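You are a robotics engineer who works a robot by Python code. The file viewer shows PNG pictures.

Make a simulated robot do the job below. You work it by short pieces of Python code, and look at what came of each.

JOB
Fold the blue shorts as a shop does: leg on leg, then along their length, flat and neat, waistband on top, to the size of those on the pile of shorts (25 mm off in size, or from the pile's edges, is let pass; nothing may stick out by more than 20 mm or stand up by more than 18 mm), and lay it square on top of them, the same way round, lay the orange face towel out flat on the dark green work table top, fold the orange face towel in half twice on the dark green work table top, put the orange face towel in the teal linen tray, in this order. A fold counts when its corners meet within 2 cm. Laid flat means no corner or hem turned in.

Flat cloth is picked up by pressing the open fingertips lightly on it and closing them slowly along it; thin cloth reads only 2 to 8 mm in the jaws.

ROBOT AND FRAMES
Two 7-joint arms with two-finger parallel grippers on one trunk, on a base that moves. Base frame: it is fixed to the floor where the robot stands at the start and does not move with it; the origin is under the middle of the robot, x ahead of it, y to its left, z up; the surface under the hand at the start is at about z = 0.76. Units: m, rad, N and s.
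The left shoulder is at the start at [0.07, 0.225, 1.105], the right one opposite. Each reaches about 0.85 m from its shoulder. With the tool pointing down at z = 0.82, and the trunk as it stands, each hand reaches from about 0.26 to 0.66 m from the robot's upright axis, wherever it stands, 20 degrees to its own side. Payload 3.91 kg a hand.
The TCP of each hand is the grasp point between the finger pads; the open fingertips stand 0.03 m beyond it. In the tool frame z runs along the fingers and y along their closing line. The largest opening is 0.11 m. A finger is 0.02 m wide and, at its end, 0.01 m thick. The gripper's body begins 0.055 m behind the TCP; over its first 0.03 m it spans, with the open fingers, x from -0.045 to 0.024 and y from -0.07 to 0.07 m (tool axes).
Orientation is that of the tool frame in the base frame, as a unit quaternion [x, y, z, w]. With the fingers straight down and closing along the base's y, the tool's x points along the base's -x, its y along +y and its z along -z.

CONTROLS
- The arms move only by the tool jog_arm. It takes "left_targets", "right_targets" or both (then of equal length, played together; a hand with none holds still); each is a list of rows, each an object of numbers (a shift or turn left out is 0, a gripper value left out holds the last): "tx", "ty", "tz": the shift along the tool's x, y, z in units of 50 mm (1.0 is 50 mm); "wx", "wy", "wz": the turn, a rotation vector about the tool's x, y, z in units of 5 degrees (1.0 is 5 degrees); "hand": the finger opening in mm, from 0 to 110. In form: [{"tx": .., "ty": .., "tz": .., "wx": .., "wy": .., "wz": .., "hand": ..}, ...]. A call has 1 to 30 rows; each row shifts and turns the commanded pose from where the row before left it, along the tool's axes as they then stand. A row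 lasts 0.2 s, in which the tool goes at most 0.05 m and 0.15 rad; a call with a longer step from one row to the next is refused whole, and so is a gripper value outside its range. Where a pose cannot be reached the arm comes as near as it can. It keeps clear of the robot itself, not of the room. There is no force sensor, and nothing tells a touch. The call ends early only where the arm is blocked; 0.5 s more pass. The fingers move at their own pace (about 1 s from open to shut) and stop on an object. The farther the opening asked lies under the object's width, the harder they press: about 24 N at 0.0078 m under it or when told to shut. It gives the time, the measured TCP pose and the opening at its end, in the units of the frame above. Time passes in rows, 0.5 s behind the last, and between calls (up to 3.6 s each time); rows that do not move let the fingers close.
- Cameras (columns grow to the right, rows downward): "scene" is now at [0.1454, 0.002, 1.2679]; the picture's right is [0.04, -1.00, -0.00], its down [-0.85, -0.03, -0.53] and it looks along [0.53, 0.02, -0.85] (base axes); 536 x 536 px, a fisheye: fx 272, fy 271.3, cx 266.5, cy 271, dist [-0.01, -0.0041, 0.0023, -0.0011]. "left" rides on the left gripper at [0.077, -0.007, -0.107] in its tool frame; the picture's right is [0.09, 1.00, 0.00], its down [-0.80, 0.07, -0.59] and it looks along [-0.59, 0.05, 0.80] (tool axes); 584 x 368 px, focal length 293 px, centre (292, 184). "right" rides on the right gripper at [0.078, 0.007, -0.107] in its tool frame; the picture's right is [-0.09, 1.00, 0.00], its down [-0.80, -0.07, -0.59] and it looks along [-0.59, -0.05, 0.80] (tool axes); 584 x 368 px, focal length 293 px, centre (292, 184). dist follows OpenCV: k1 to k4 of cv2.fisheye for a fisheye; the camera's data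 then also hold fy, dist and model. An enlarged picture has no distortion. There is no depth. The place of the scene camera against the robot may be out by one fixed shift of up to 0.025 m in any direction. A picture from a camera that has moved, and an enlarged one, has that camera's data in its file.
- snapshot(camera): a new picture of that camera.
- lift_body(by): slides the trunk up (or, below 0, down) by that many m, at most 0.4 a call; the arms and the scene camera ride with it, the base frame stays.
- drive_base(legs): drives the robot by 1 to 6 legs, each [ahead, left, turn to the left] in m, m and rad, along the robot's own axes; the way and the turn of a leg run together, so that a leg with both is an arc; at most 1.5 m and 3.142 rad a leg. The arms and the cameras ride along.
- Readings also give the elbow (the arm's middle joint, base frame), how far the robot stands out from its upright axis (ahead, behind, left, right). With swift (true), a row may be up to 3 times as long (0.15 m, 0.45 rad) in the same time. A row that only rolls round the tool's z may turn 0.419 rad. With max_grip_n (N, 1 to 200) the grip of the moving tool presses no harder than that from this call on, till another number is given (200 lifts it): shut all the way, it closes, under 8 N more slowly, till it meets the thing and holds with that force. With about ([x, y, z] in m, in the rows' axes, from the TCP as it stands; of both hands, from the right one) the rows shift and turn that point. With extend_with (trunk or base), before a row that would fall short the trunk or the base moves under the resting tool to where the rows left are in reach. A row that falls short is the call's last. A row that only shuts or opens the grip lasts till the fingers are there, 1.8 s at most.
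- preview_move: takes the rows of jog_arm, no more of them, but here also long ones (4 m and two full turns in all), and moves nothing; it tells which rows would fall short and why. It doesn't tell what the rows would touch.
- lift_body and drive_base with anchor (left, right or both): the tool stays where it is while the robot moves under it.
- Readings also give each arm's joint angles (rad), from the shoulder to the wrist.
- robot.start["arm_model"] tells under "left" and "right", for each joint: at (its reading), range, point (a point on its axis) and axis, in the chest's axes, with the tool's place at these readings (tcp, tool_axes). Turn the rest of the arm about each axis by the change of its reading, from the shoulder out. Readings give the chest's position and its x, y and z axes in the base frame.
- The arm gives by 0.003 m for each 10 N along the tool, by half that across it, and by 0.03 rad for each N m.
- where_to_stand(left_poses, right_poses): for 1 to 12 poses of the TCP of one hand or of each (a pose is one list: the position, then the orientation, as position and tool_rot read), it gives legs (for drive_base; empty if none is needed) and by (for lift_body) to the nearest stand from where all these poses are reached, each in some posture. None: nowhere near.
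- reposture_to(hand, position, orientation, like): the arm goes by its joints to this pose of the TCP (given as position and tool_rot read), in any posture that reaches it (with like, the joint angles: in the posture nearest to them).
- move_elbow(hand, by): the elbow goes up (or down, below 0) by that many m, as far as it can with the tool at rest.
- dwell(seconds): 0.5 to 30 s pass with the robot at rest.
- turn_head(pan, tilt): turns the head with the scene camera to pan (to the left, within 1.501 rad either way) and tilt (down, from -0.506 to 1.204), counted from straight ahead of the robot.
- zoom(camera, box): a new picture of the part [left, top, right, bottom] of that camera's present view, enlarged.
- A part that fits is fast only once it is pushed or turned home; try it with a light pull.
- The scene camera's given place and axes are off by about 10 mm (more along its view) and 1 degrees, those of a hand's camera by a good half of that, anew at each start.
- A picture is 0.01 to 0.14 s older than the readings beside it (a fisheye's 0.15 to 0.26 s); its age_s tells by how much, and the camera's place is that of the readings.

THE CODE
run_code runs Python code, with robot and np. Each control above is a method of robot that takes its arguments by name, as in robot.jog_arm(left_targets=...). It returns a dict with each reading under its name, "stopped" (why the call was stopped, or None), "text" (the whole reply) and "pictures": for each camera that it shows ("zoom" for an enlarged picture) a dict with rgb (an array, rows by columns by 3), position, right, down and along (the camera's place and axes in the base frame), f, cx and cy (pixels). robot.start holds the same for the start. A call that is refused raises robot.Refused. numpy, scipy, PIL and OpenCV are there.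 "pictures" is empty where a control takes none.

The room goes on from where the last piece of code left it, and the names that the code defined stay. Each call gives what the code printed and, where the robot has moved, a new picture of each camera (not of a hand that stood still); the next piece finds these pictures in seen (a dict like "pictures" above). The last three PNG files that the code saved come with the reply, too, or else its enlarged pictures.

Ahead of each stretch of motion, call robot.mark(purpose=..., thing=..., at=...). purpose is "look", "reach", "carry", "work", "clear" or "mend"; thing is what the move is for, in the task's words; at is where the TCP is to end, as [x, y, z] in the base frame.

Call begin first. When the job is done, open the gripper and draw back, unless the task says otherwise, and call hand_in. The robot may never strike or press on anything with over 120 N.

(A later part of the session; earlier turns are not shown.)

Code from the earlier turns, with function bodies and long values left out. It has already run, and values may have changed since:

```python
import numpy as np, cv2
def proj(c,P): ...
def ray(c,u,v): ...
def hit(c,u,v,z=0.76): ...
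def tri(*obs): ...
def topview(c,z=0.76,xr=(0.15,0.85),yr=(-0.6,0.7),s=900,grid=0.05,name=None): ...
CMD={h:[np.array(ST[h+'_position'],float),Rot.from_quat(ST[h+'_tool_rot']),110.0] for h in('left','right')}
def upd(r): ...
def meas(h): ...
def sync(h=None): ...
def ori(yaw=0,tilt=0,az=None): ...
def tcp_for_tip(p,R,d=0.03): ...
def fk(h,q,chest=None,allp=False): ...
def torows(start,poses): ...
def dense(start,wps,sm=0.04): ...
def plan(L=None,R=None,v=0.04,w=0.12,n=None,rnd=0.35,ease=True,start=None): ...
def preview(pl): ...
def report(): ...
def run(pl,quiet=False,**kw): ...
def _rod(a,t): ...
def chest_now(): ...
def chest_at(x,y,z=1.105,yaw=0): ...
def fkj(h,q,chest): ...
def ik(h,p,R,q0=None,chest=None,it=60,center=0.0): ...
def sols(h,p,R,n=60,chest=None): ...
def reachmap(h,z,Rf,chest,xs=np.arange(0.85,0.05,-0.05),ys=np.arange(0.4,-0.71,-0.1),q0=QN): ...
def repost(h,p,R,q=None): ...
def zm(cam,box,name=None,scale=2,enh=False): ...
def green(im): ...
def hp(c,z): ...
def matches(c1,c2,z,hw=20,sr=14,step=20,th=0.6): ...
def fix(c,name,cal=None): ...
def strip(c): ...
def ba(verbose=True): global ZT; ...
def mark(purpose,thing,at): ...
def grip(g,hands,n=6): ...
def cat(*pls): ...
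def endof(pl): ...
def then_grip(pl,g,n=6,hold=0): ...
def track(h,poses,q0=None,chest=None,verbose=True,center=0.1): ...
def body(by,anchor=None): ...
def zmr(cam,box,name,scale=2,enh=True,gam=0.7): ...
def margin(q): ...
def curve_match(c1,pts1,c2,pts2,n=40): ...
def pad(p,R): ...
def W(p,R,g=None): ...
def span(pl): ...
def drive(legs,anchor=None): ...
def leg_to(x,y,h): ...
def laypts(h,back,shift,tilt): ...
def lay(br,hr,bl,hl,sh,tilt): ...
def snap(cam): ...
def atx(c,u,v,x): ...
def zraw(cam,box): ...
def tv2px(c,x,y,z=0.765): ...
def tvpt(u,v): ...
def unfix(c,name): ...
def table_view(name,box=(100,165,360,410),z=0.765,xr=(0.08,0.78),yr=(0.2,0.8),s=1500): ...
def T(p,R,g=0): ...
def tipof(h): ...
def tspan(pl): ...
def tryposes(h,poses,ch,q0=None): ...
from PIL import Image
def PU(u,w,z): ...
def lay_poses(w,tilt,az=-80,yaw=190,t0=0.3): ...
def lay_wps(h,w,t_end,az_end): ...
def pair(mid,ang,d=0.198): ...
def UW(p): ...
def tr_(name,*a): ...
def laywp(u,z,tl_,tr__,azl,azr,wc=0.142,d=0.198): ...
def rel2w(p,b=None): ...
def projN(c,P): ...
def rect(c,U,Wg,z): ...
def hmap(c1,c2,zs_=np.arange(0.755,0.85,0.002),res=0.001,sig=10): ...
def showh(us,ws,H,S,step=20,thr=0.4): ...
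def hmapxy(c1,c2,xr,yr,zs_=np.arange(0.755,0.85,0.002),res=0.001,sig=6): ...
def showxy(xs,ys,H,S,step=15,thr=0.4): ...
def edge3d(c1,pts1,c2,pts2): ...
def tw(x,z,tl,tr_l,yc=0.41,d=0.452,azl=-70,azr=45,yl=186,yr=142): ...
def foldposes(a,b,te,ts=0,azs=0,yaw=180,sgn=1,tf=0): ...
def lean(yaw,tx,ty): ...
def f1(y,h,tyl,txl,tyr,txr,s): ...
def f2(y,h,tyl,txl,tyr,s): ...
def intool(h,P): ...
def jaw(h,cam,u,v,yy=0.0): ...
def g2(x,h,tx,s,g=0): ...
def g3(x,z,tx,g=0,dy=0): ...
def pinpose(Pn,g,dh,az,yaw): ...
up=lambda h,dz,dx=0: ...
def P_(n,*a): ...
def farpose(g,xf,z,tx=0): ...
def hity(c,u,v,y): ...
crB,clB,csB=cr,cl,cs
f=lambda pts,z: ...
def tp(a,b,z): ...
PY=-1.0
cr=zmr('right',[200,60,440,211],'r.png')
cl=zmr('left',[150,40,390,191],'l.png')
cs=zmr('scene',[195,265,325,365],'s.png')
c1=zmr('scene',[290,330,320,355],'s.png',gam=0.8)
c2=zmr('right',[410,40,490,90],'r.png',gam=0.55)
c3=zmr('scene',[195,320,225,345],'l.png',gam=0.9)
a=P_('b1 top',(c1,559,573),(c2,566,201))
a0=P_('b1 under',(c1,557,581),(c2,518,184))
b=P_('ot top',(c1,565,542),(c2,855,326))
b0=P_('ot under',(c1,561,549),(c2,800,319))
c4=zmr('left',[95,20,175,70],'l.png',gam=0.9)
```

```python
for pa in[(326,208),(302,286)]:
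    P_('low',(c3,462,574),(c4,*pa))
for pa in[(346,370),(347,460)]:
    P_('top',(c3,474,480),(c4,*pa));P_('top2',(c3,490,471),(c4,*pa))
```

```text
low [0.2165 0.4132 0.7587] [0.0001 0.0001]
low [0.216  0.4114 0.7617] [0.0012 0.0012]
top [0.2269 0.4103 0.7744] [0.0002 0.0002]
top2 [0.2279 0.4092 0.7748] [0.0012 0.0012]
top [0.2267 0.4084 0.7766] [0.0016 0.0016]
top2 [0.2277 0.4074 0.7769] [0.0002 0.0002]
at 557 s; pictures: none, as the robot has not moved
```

```python
sync('right')
RLv=ori(270+PY,0);RRv=ori(90+PY,0)
PY=-3.0
gO=52
PiL=np.array([0.3205,0.382,0.7675]);PiR=np.array([0.3085,0.190,0.7675])
def innerpose(Pi,g,dh,yaw,dz=0,az0=None,thmax=19):
    az0=PY if az0 is None else az0
    th=min(np.arcsin(min(dh/max(g,1e-4),1)),np.radians(thmax))
    d=np.array([np.cos(np.radians(az0))*np.cos(th),np.sin(np.radians(az0))*np.cos(th),-np.sin(th)])
    return T(np.array(Pi)+[0,0,dz]+d*g/2,ori(yaw+az0,np.degrees(th),180+az0),g*1000)
pA=plan(L=[T([0.26,0.398,0.812],RLv,0),T([0.229,0.404,0.794],RLv,0),T([0.227,0.4045,0.768],RLv,0)],
        R=[T([0.25,0.178,0.812],RRv,0),T([0.216,0.174,0.796],RRv,0),T([0.215,0.1735,0.768],RRv,0)],v=[0.022,0.014,0.007])
pA=then_grip(pA,0,n=1,hold=3)
st={h:list(pA[h][-1]) for h in pA}
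pB=plan(L=[T([0.228,0.404,0.80],RLv,0),T([0.28,0.394,0.818],ori(269,4,180),30),innerpose(PiL,gO/1000,0.0075,270,0.045)],
        R=[T([0.216,0.174,0.80],RRv,0),T([0.27,0.182,0.818],ori(89,4,180),30),innerpose(PiR,gO/1000,0.0075,90,0.045)],v=[0.014,0.022,0.022],start=st)
r1=preview(pA);r2=preview(cat(pA,pB))
if 'every row' in r1['text'] and 'every row' in r2['text']:
    mark('work','orange face towel: pat the corners flat',pA['right'][-1][0])
    run(pA);print(tipof('left'),tipof('right'))
    mark('reach','orange face towel',pB['right'][-1][0])
    run(pB)
    c1=zmr('scene',[290,330,320,355],'s.png',gam=0.8)
    c2=zmr('right',[390,40,490,103],'r.png',gam=0.55)
    c3=zmr('scene',[195,320,225,345],'s2.png',gam=0.9)
    c4=zmr('left',[95,20,195,83],'l.png',gam=0.9)
```

```text
17 rows: every row is in reach
27 rows: every row is in reach
left [0.2279 0.4059 0.8002] err [0.9 1.4 2.2] rot err 0.5 open 0.0 q [ 1.54  0.7  -2.08  2.   -1.08 -0.24  1.18]
right [0.2157 0.1738 0.7991] err [0.7 0.3 1.1] rot err 0.8 open 0.0003 q [ 1.63  0.36 -2.2   1.98 -0.98 -0.19  1.61]
t 560.9 base [-0.1362, 0.2313, 0.037] chest [-0.1301, 0.2356, 1.218]
[0.22806852 0.40572908 0.77020096] [0.21608394 0.17400835 0.76910318]
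left [0.3505 0.381  0.8376] err [-0.   0.6 -0.8] rot err 0.2 open 0.0525 q [ 1.61  0.39 -2.03  1.43 -1.22  0.2   0.95]
right [0.3382 0.1897 0.8368] err [-0.3  1.3 -1.6] rot err 0.3 open 0.0515 q [ 1.68  0.25 -2.14  1.48 -1.07  0.28  1.33]
t 563.5 base [-0.1362, 0.2313, 0.037] chest [-0.1284, 0.2345, 1.2201]
at 564 s; pictures: scene, right, left, r.png, s2.png, l.png
```

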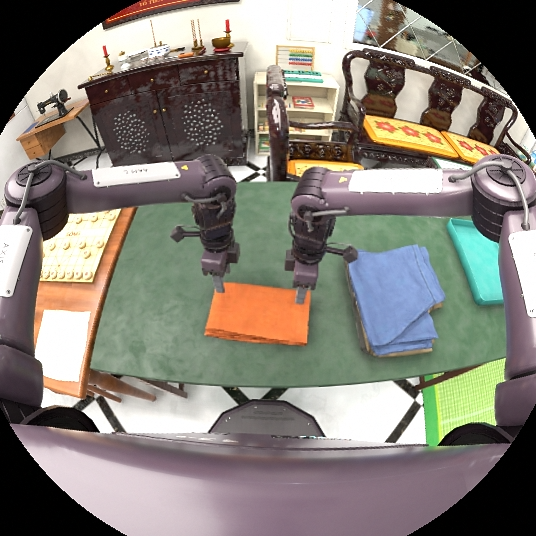

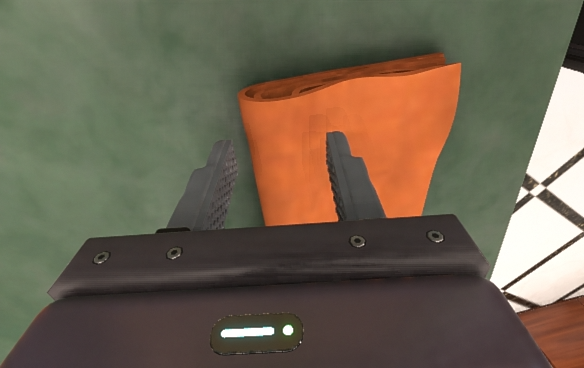

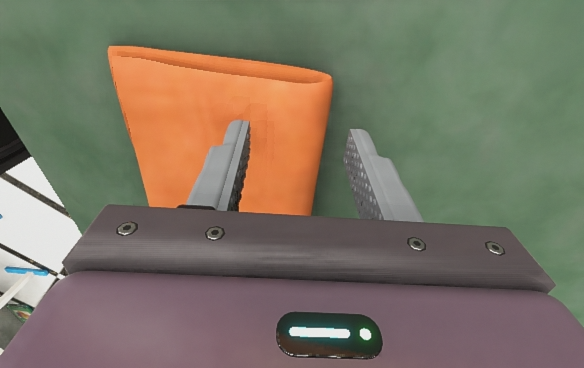

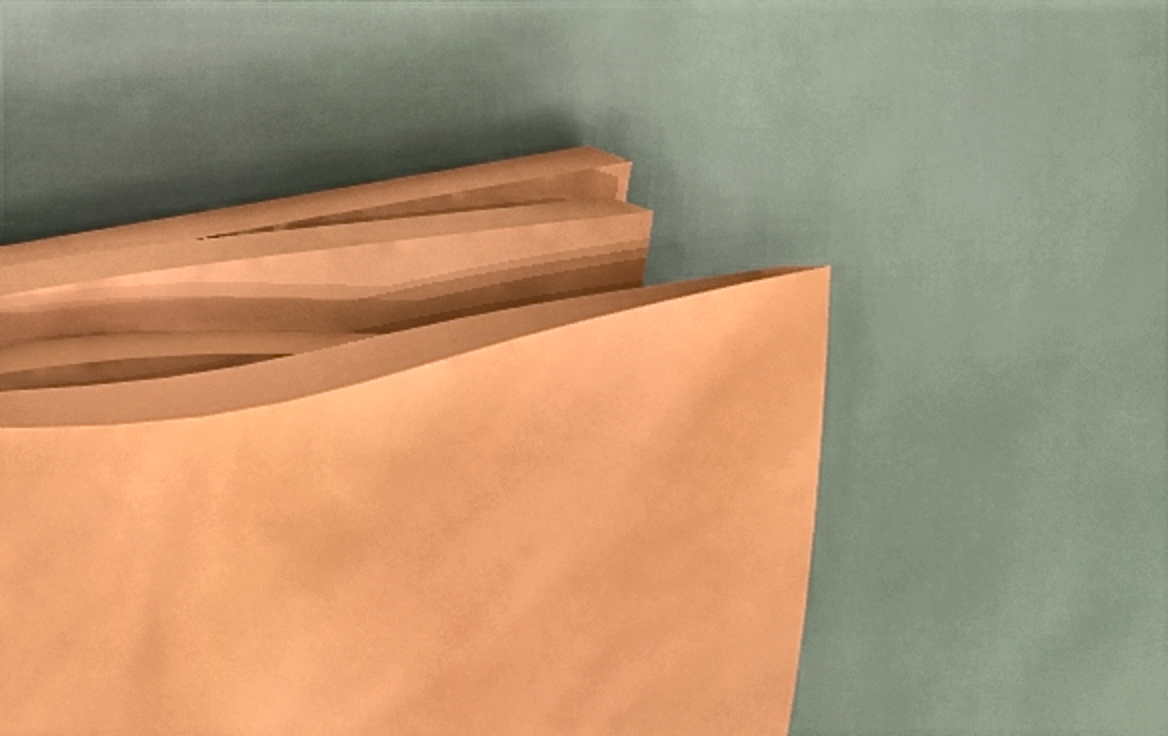

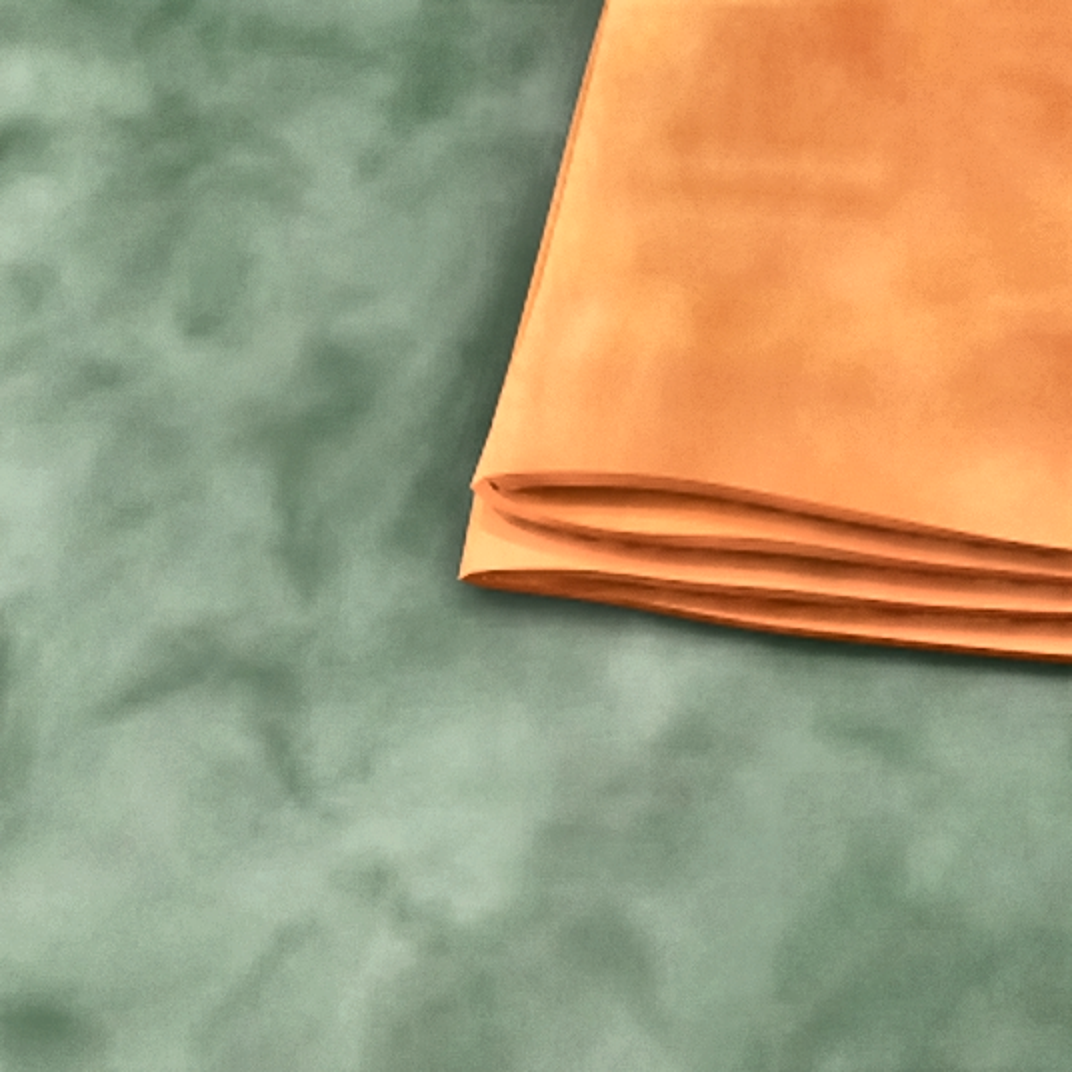

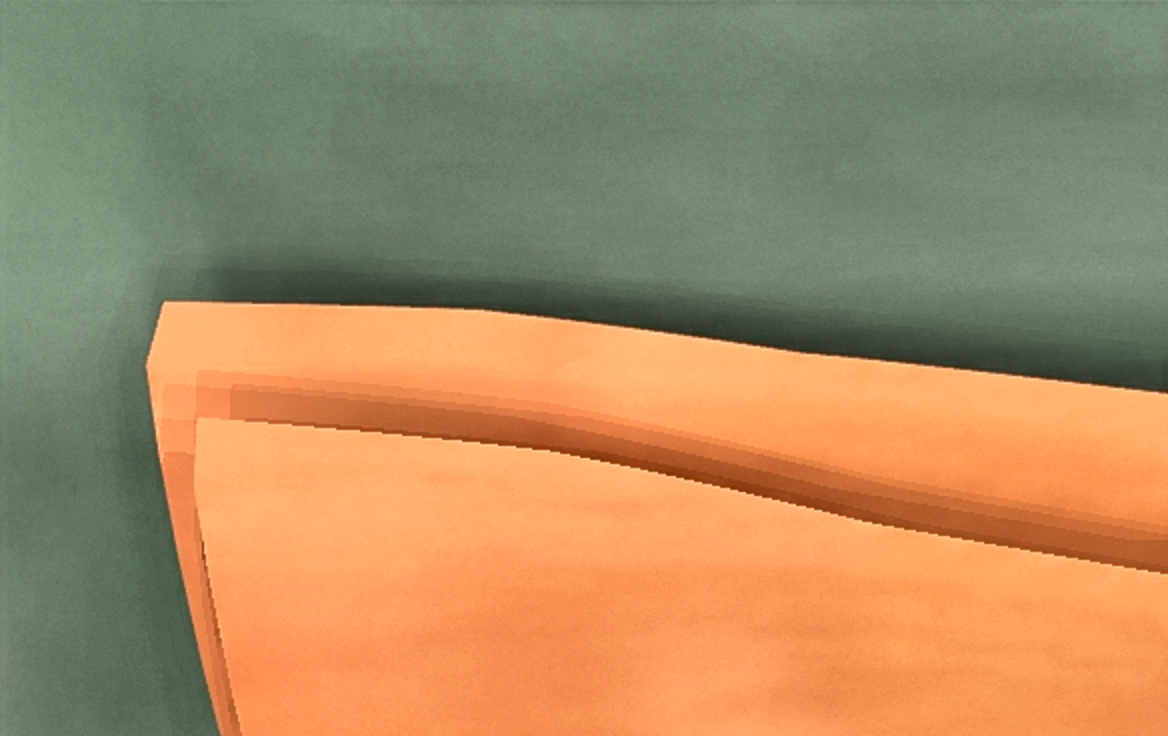

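View s.png

```text
The path s.png is not an absolute path, it should start with `/`. Maybe you meant /s.png?
```

```python
Image.fromarray(c1['rgb']).save('s3.png')
a=P_('low',(c3,458,578),(c4,163,302));a0=P_('low2',(c3,462,570),(c4,147,366))
b=P_('top',(c3,472,487),(c4,197,418));b0=P_('top2',(c3,489,478),(c4,195,490))
print(np.linalg.norm((a+a0-b-b0)/2))
```

```text
low [0.2155 0.4133 0.7594] [0.0003 0.0003]
low2 [0.2159 0.4113 0.7632] [0.001 0.001]
top [0.2259 0.4106 0.7733] [0.0002 0.0002]
top2 [0.2266 0.4076 0.776 ] [0.0001 0.0001]
0.017313722880998195
at 564 s; pictures: s3.png
```

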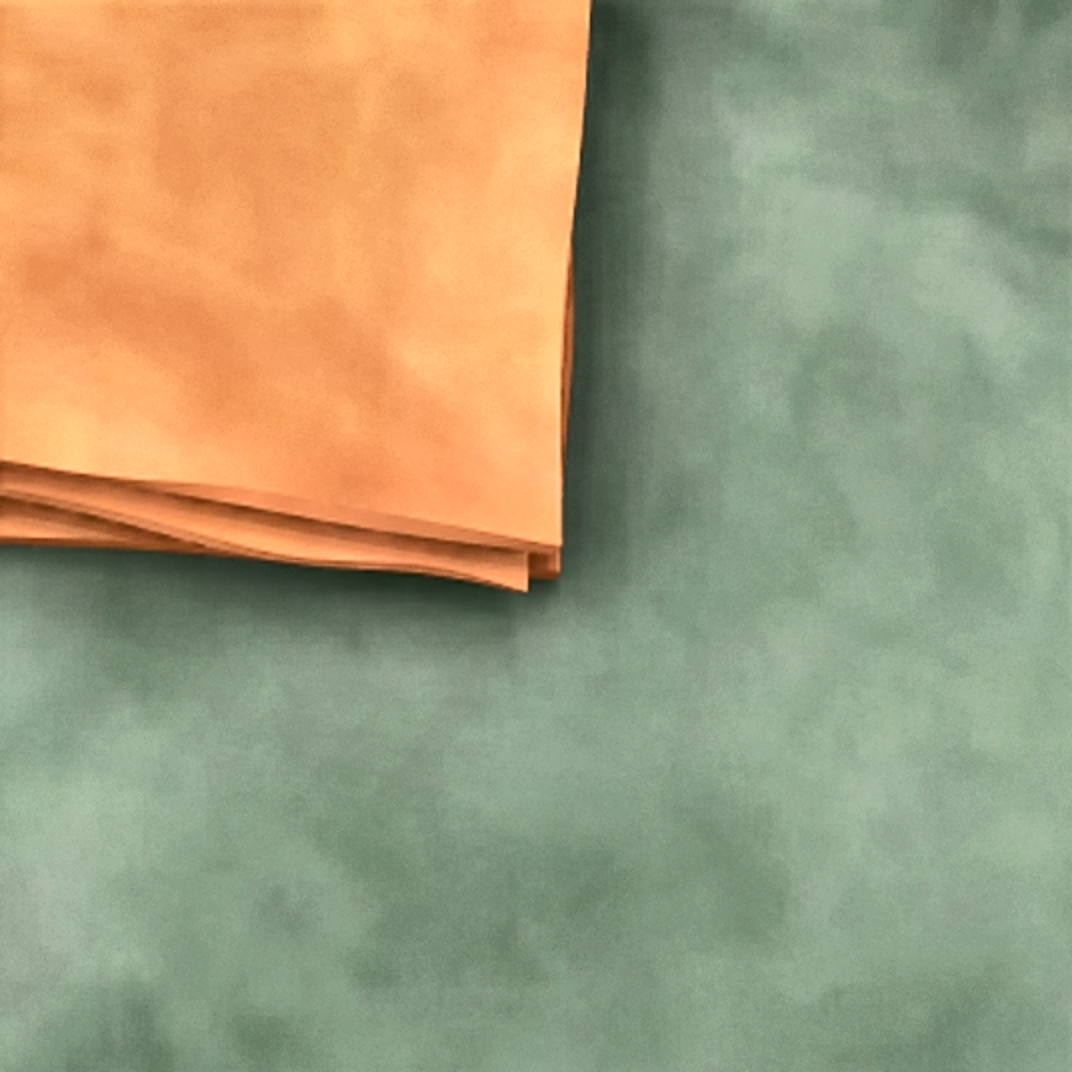

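```python
a=P_('b1 top',(c1,559,573),(c2,631,162));a0=P_('b1 under',(c1,557,580),(c2,590,146))
b=P_('ot top',(c1,560,546),(c2,830,266));b0=P_('ot under',(c1,555,551),(c2,795,267))
print('3D',np.linalg.norm((a+a0)/2-(b+b0)/2))
r=upd(robot.dwell(seconds=2.0))
cr=zmr('right',[200,60,400,186],'r.png');cl=zmr('left',[190,50,390,176],'l.png')
```

```text
b1 top [0.2127 0.1665 0.7641] [0.0016 0.0016]
b1 under [0.2128 0.1664 0.7602] [0.0016 0.0016]
ot top [0.2116 0.1685 0.7812] [0.0015 0.0015]
ot under [0.2116 0.1691 0.7786] [0.0016 0.0016]
3D 0.017941780848065268
at 566 s; pictures: scene, r.png, l.png
```

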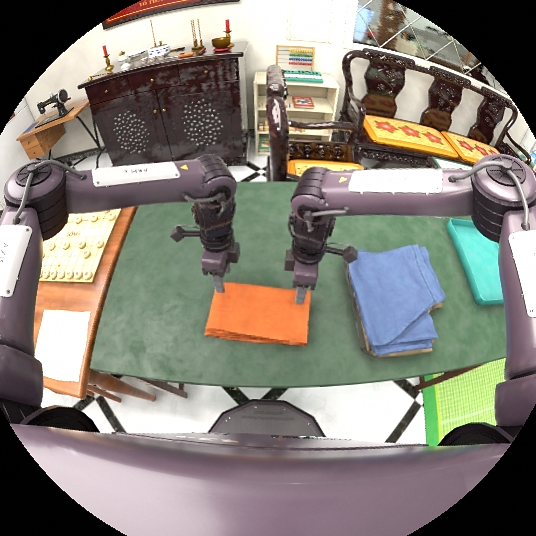

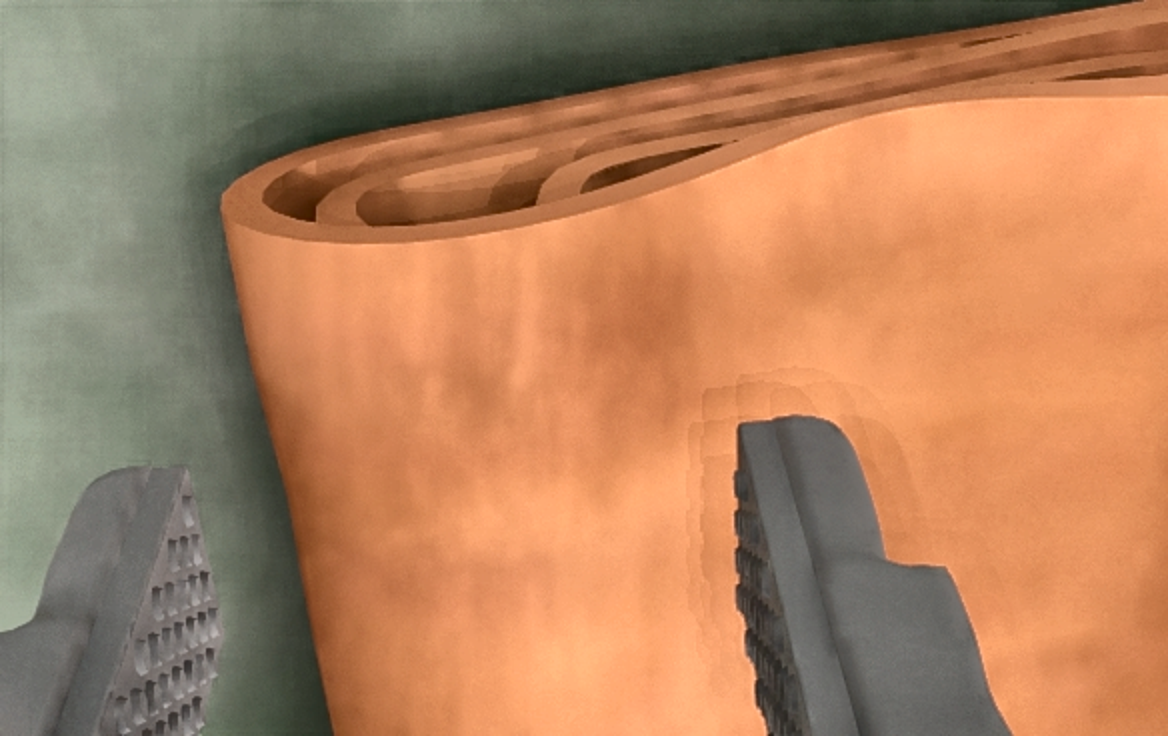

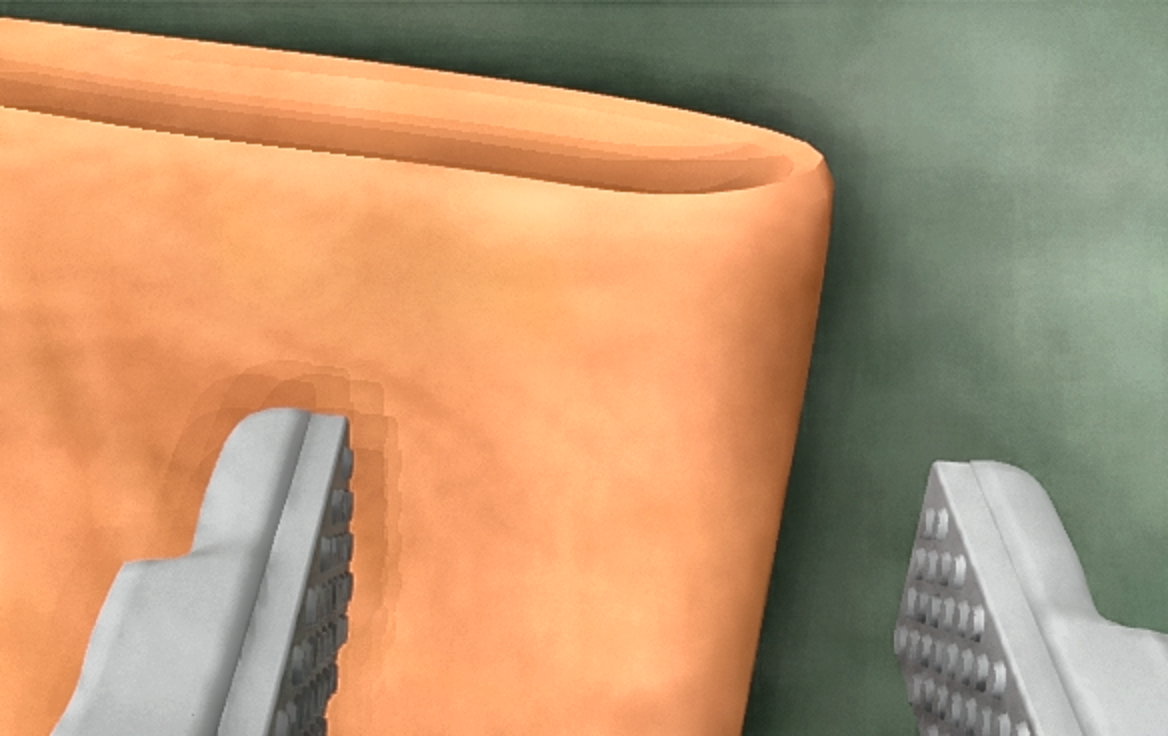

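```python
PiL=np.array([0.3205,0.3815,0.7675]);PiR=np.array([0.3095,0.189,0.768])
DH=0.0066
pl=plan(L=[innerpose(PiL,gO/1000,DH,270,0.012),innerpose(PiL,gO/1000,DH,270)],R=[innerpose(PiR,gO/1000,DH,90,0.012),innerpose(PiR,gO/1000,DH,90)],v=[0.014,0.006])
r=preview(pl)
if 'every row' in r['text']:
    mark('reach','orange face towel',pl['right'][-1][0])
    run(pl);print(tipof('left'),tipof('right'))
    cr=zmr('right',[200,70,400,196],'r.png');cl=zmr('left',[190,60,390,186],'l.png')
```

```text
6 rows: every row is in reach
left [0.3505 0.3787 0.7989] err [ 0.4 -1.3  4.9] rot err 0.3 open 0.0521 q [ 1.52  0.36 -2.05  1.35 -1.15  0.16  0.92]
right [0.3394 0.1886 0.7973] err [0.3 1.1 2.8] rot err 0.6 open 0.0519 q [ 1.59  0.22 -2.17  1.4  -1.01  0.24  1.3 ]
t 567.0 base [-0.1361, 0.2313, 0.037] chest [-0.1303, 0.2349, 1.2211]
[0.34656551 0.37892756 0.76915999] [0.3354753  0.18908395 0.76756177]
at 567 s; pictures: scene, right, left, r.png, l.png
```

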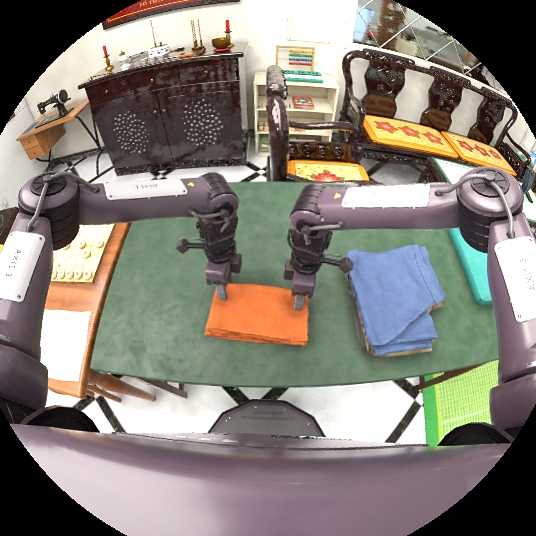

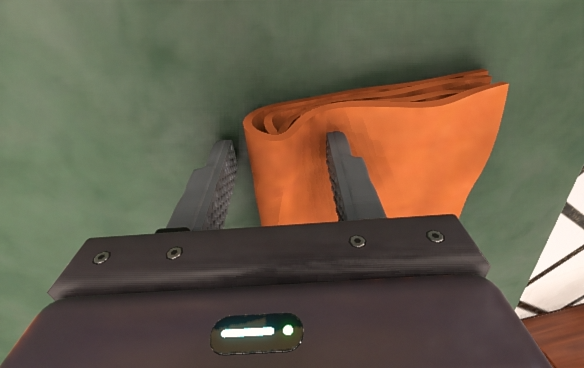

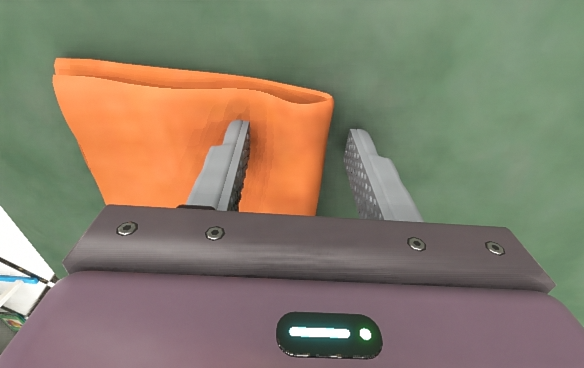

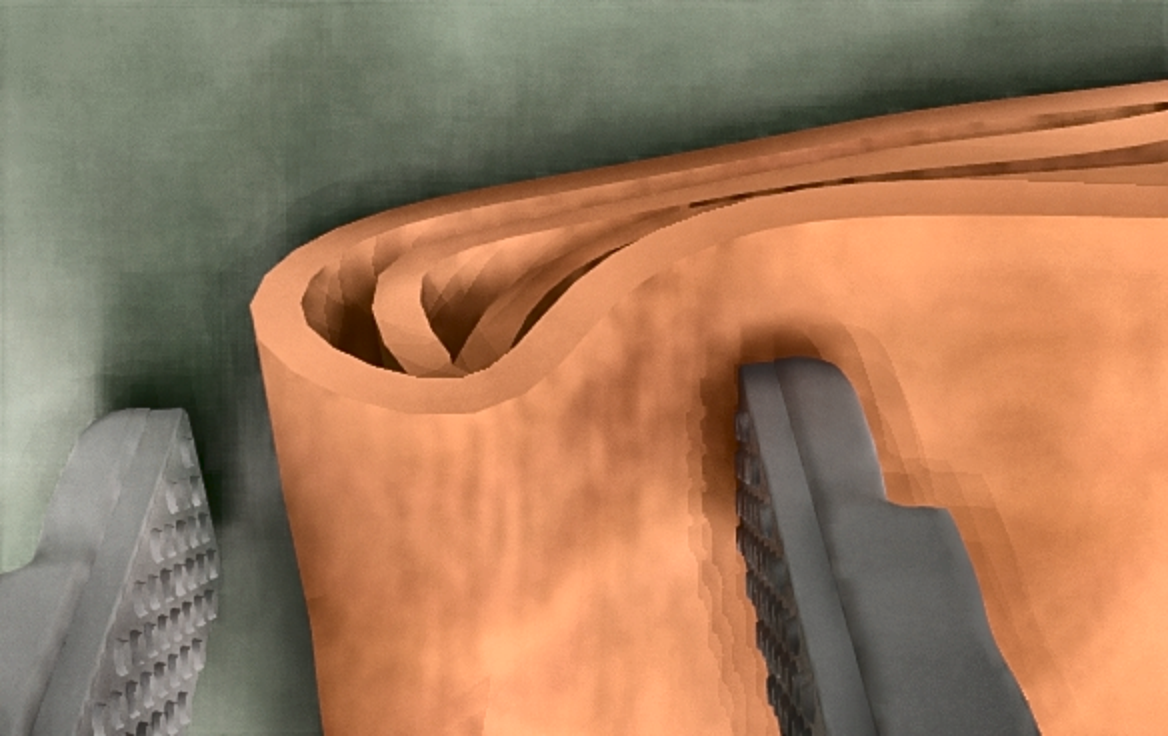

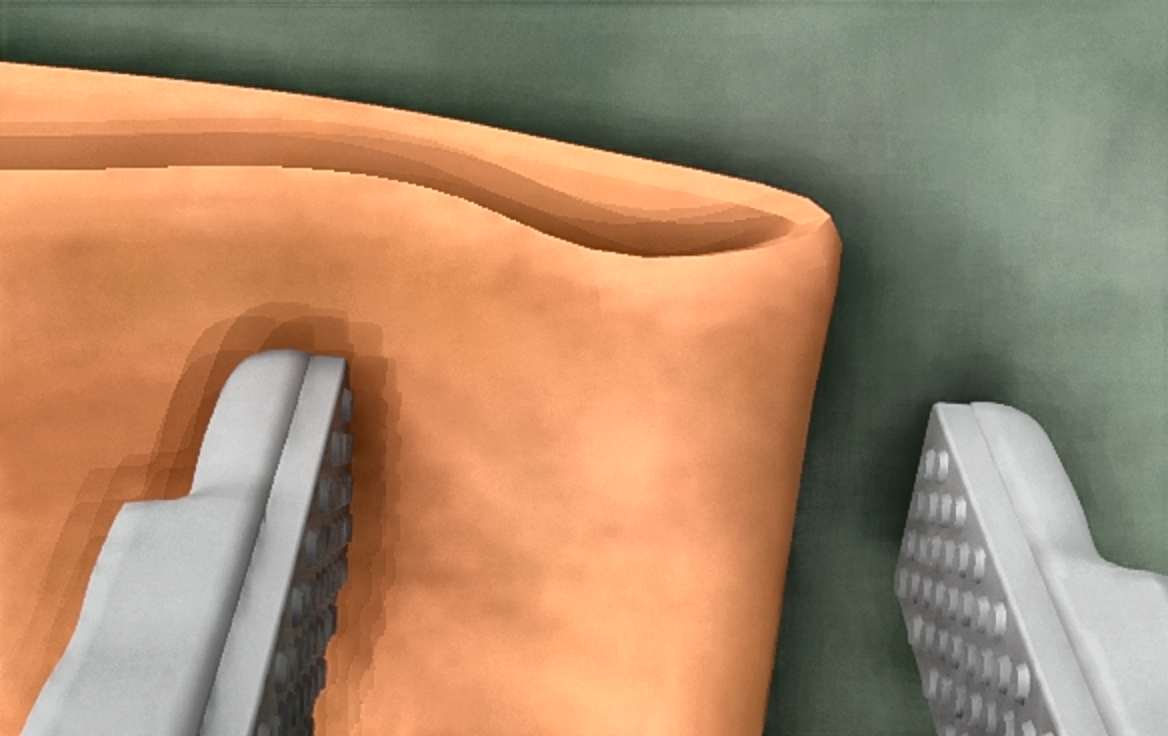

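```python
gs=[52,48,44,40,36,32,28,24,20,16,12,8,4,0,0,0,0]
def closing(Pi,yaw):
    o=[]
    for i in range(1,len(gs)):
        gp=max(gs[i-1],11)/1000
        p,R,_=innerpose(Pi,gp,DH+0.002*min(i,3)/3,yaw);o.append((p,R,float(gs[i])))
    return o
pl={'left':closing(PiL,270),'right':closing(PiR,90)}
r=preview(pl)
if 'every row' in r['text']:
    mark('reach','orange face towel',pl['right'][-1][0])
    run(pl);print(tipof('left'),tipof('right'))
    cr=zmr('right',[220,50,520,239],'r.png');cl=zmr('left',[70,40,370,229],'l.png')
    cs=zmr('scene',[195,265,325,365],'s.png')
```

```text
16 rows: every row is in reach
left [0.3376 0.3812 0.7995] err [2.2 0.5 5.4] rot err 0.2 open 0.0109 q [ 1.49  0.26 -2.07  1.16 -1.29  0.37  0.81]
right [0.3276 0.1886 0.7965] err [3.2 0.4 1.9] rot err 0.7 open 0.0194 q [ 1.55  0.16 -2.17  1.25 -1.1   0.47  1.21]
t 570.5 base [-0.1362, 0.2314, 0.037] chest [-0.1299, 0.2349, 1.2208]
[0.32785674 0.38167496 0.77113024] [0.31803231 0.18941192 0.76807818]
at 571 s; pictures: scene, right, left, r.png, l.png, s.png
```

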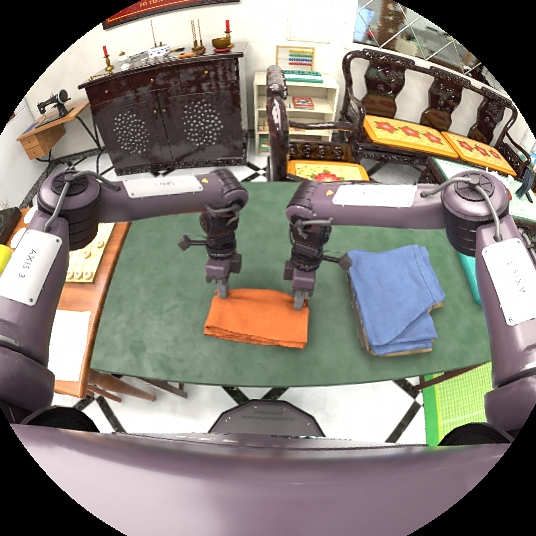

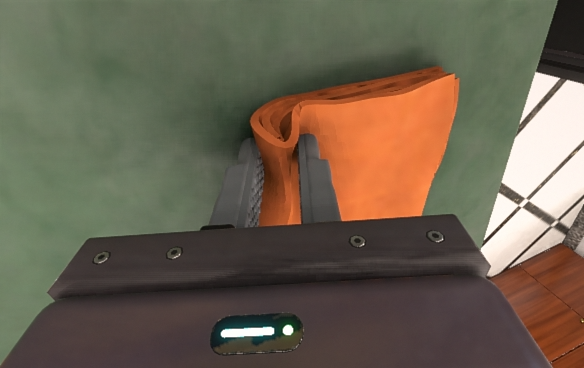

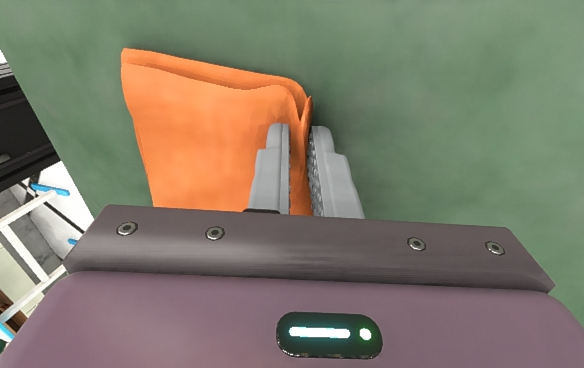

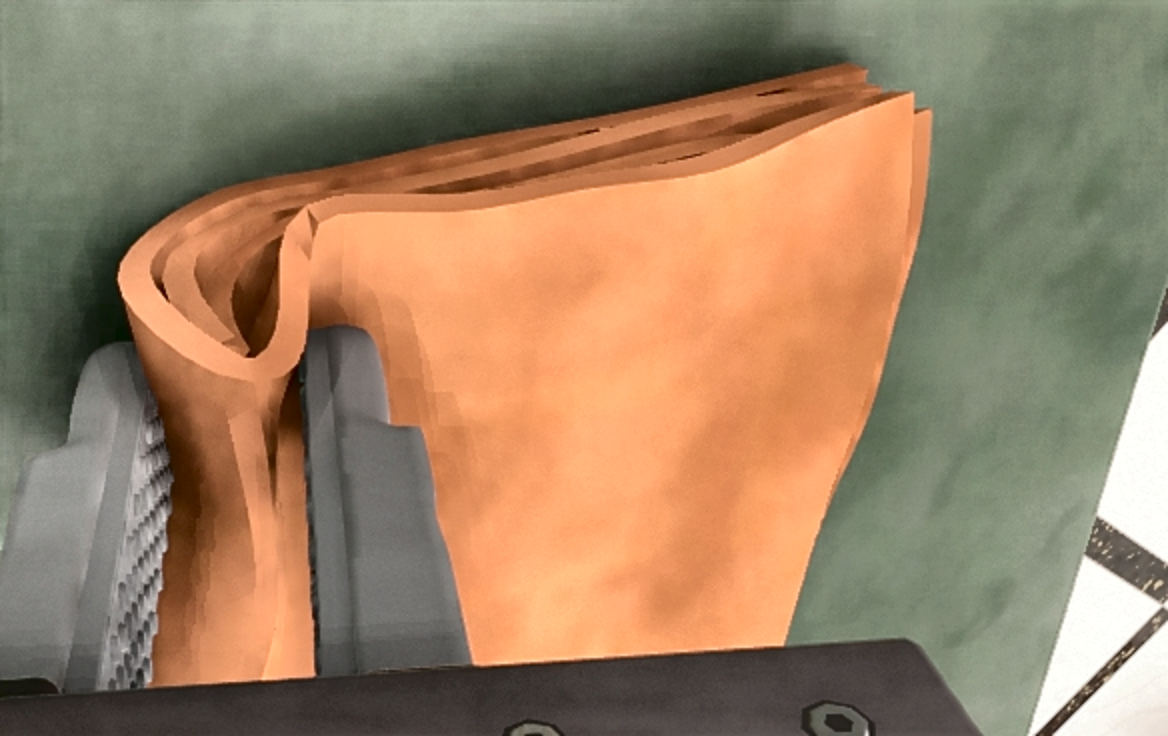

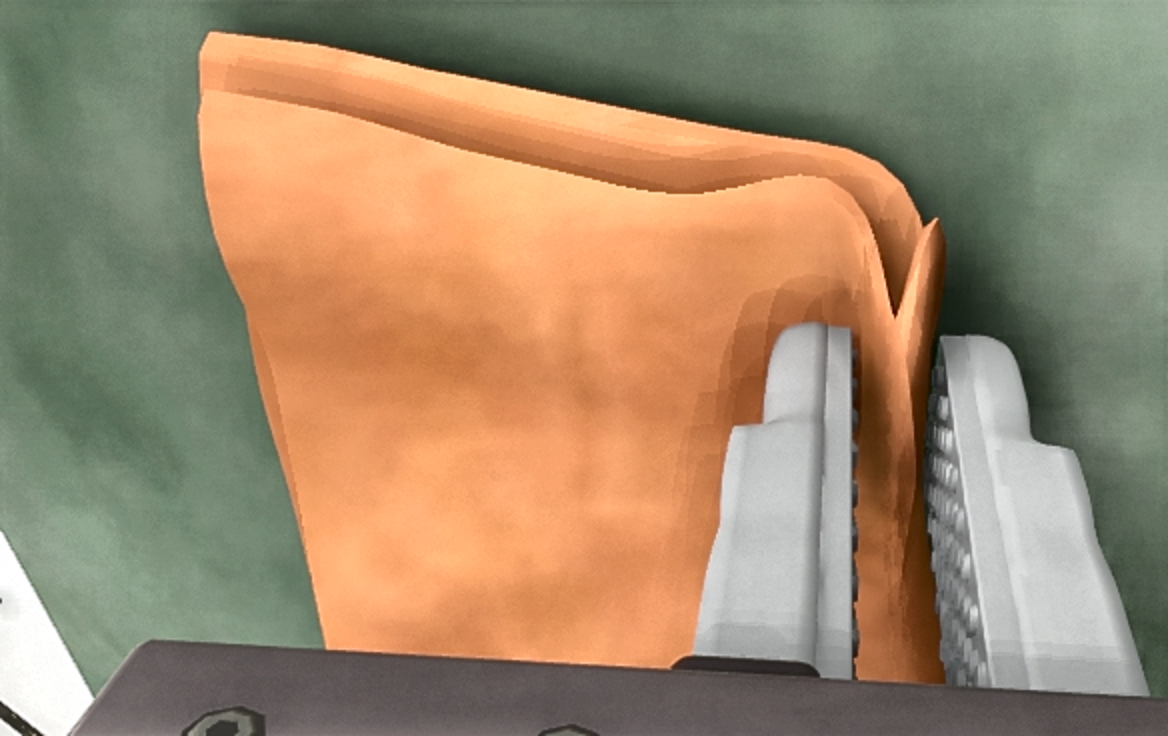

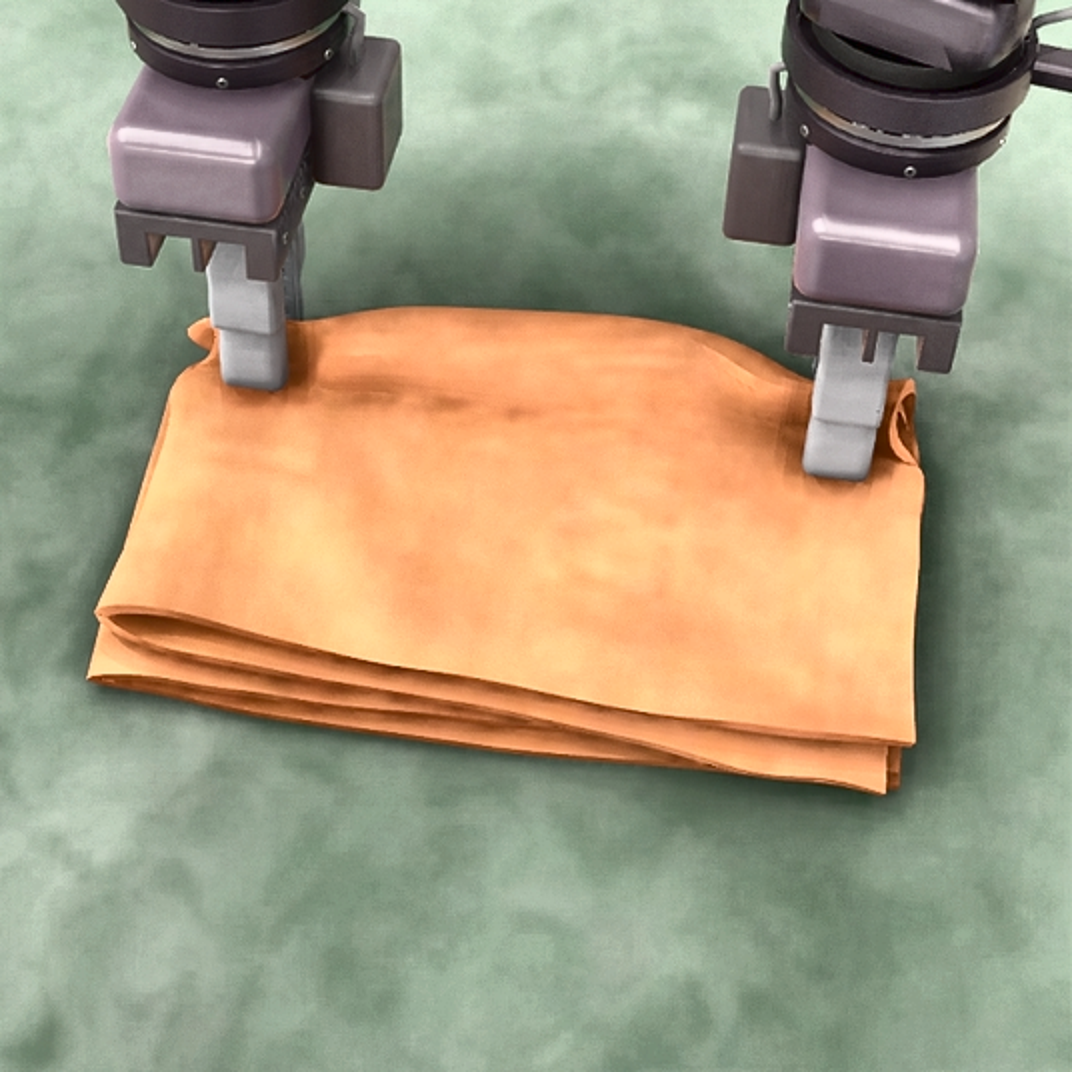

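```python
P_('b1',(cs,900,783),(cr,866,70));P_('it',(cs,886,793),(cr,931,110));P_('ot',(cs,915,742),(cr,913,93))
P_('low',(cs,86,679),(cl,209,32));P_('top',(cs,95,612),(cl,203,92))
GL=dict(tip=tipof('left').copy(),cmd=CMD['left'][0]+CMD['left'][1].apply([0,0,0.03]));GR=dict(tip=tipof('right').copy(),cmd=CMD['right'][0]+CMD['right'][1].apply([0,0,0.03]))
print(GL,GR)
tL=np.array([0.327,0.3815,0]);tR=np.array([0.317,0.189,0])
def both(dx,z,ln): return T(tL+[dx,0,z],ori(270+PY,ln,180+PY),0),T(tR+[dx,0,z],ori(90+PY,ln,180+PY),0)
wp=[both(-0.002,0.785,19),both(-0.025,0.825,17),both(-0.06,0.87,14),both(-0.06,0.91,12)]
pl=plan(L=[w[0] for w in wp],R=[w[1] for w in wp],v=[0.008,0.014,0.018,0.018])
r=preview(pl)
if 'every row' in r['text']:
    mark('carry','orange face towel',pl['right'][-1][0])
    run(pl);print(tipof('left'),tipof('right'))
    cr=zmr('right',[180,50,480,239],'r.png');cl=zmr('left',[110,40,410,229],'l.png')
    cs=zmr('scene',[180,250,330,390],'s.png')
```

```text
b1 [0.2055 0.17   0.7648] [0.0014 0.0014]
it [0.1998 0.1753 0.7734] [0.0015 0.0015]
ot [0.2128 0.1679 0.7817] [0.0014 0.0014]
low [0.2165 0.4173 0.7602] [0.0002 0.0002]
top [0.2314 0.4141 0.7785] [0.0003 0.0003]
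{'tip': array([0.32785674, 0.38167496, 0.77113024]), 'cmd': array([0.32569323, 0.38122783, 0.76570938])} {'tip': array([0.31803231, 0.18941192, 0.76807818]), 'cmd': array([0.31469323, 0.18872783, 0.76620938])}
13 rows: every row is in reach
left [0.2725 0.3828 0.9404] err [-0.7  1.6  1.1] rot err 0.3 open 0.0099 q [ 1.92  0.53 -2.07  1.87 -1.26  0.4   1.19]
right [0.2627 0.1877 0.9387] err [-0.5 -1.  -0.6] rot err 0.2 open 0.0126 q [ 1.85  0.4  -1.96  1.86 -1.24  0.37  1.52]
t 573.5 base [-0.1362, 0.2313, 0.037] chest [-0.1284, 0.2354, 1.2198]
[0.26617661 0.3830373  0.91107495] [0.25654661 0.18811087 0.90934073]
at 576 s; pictures: scene, right, left, r.png, l.png, s.png
```

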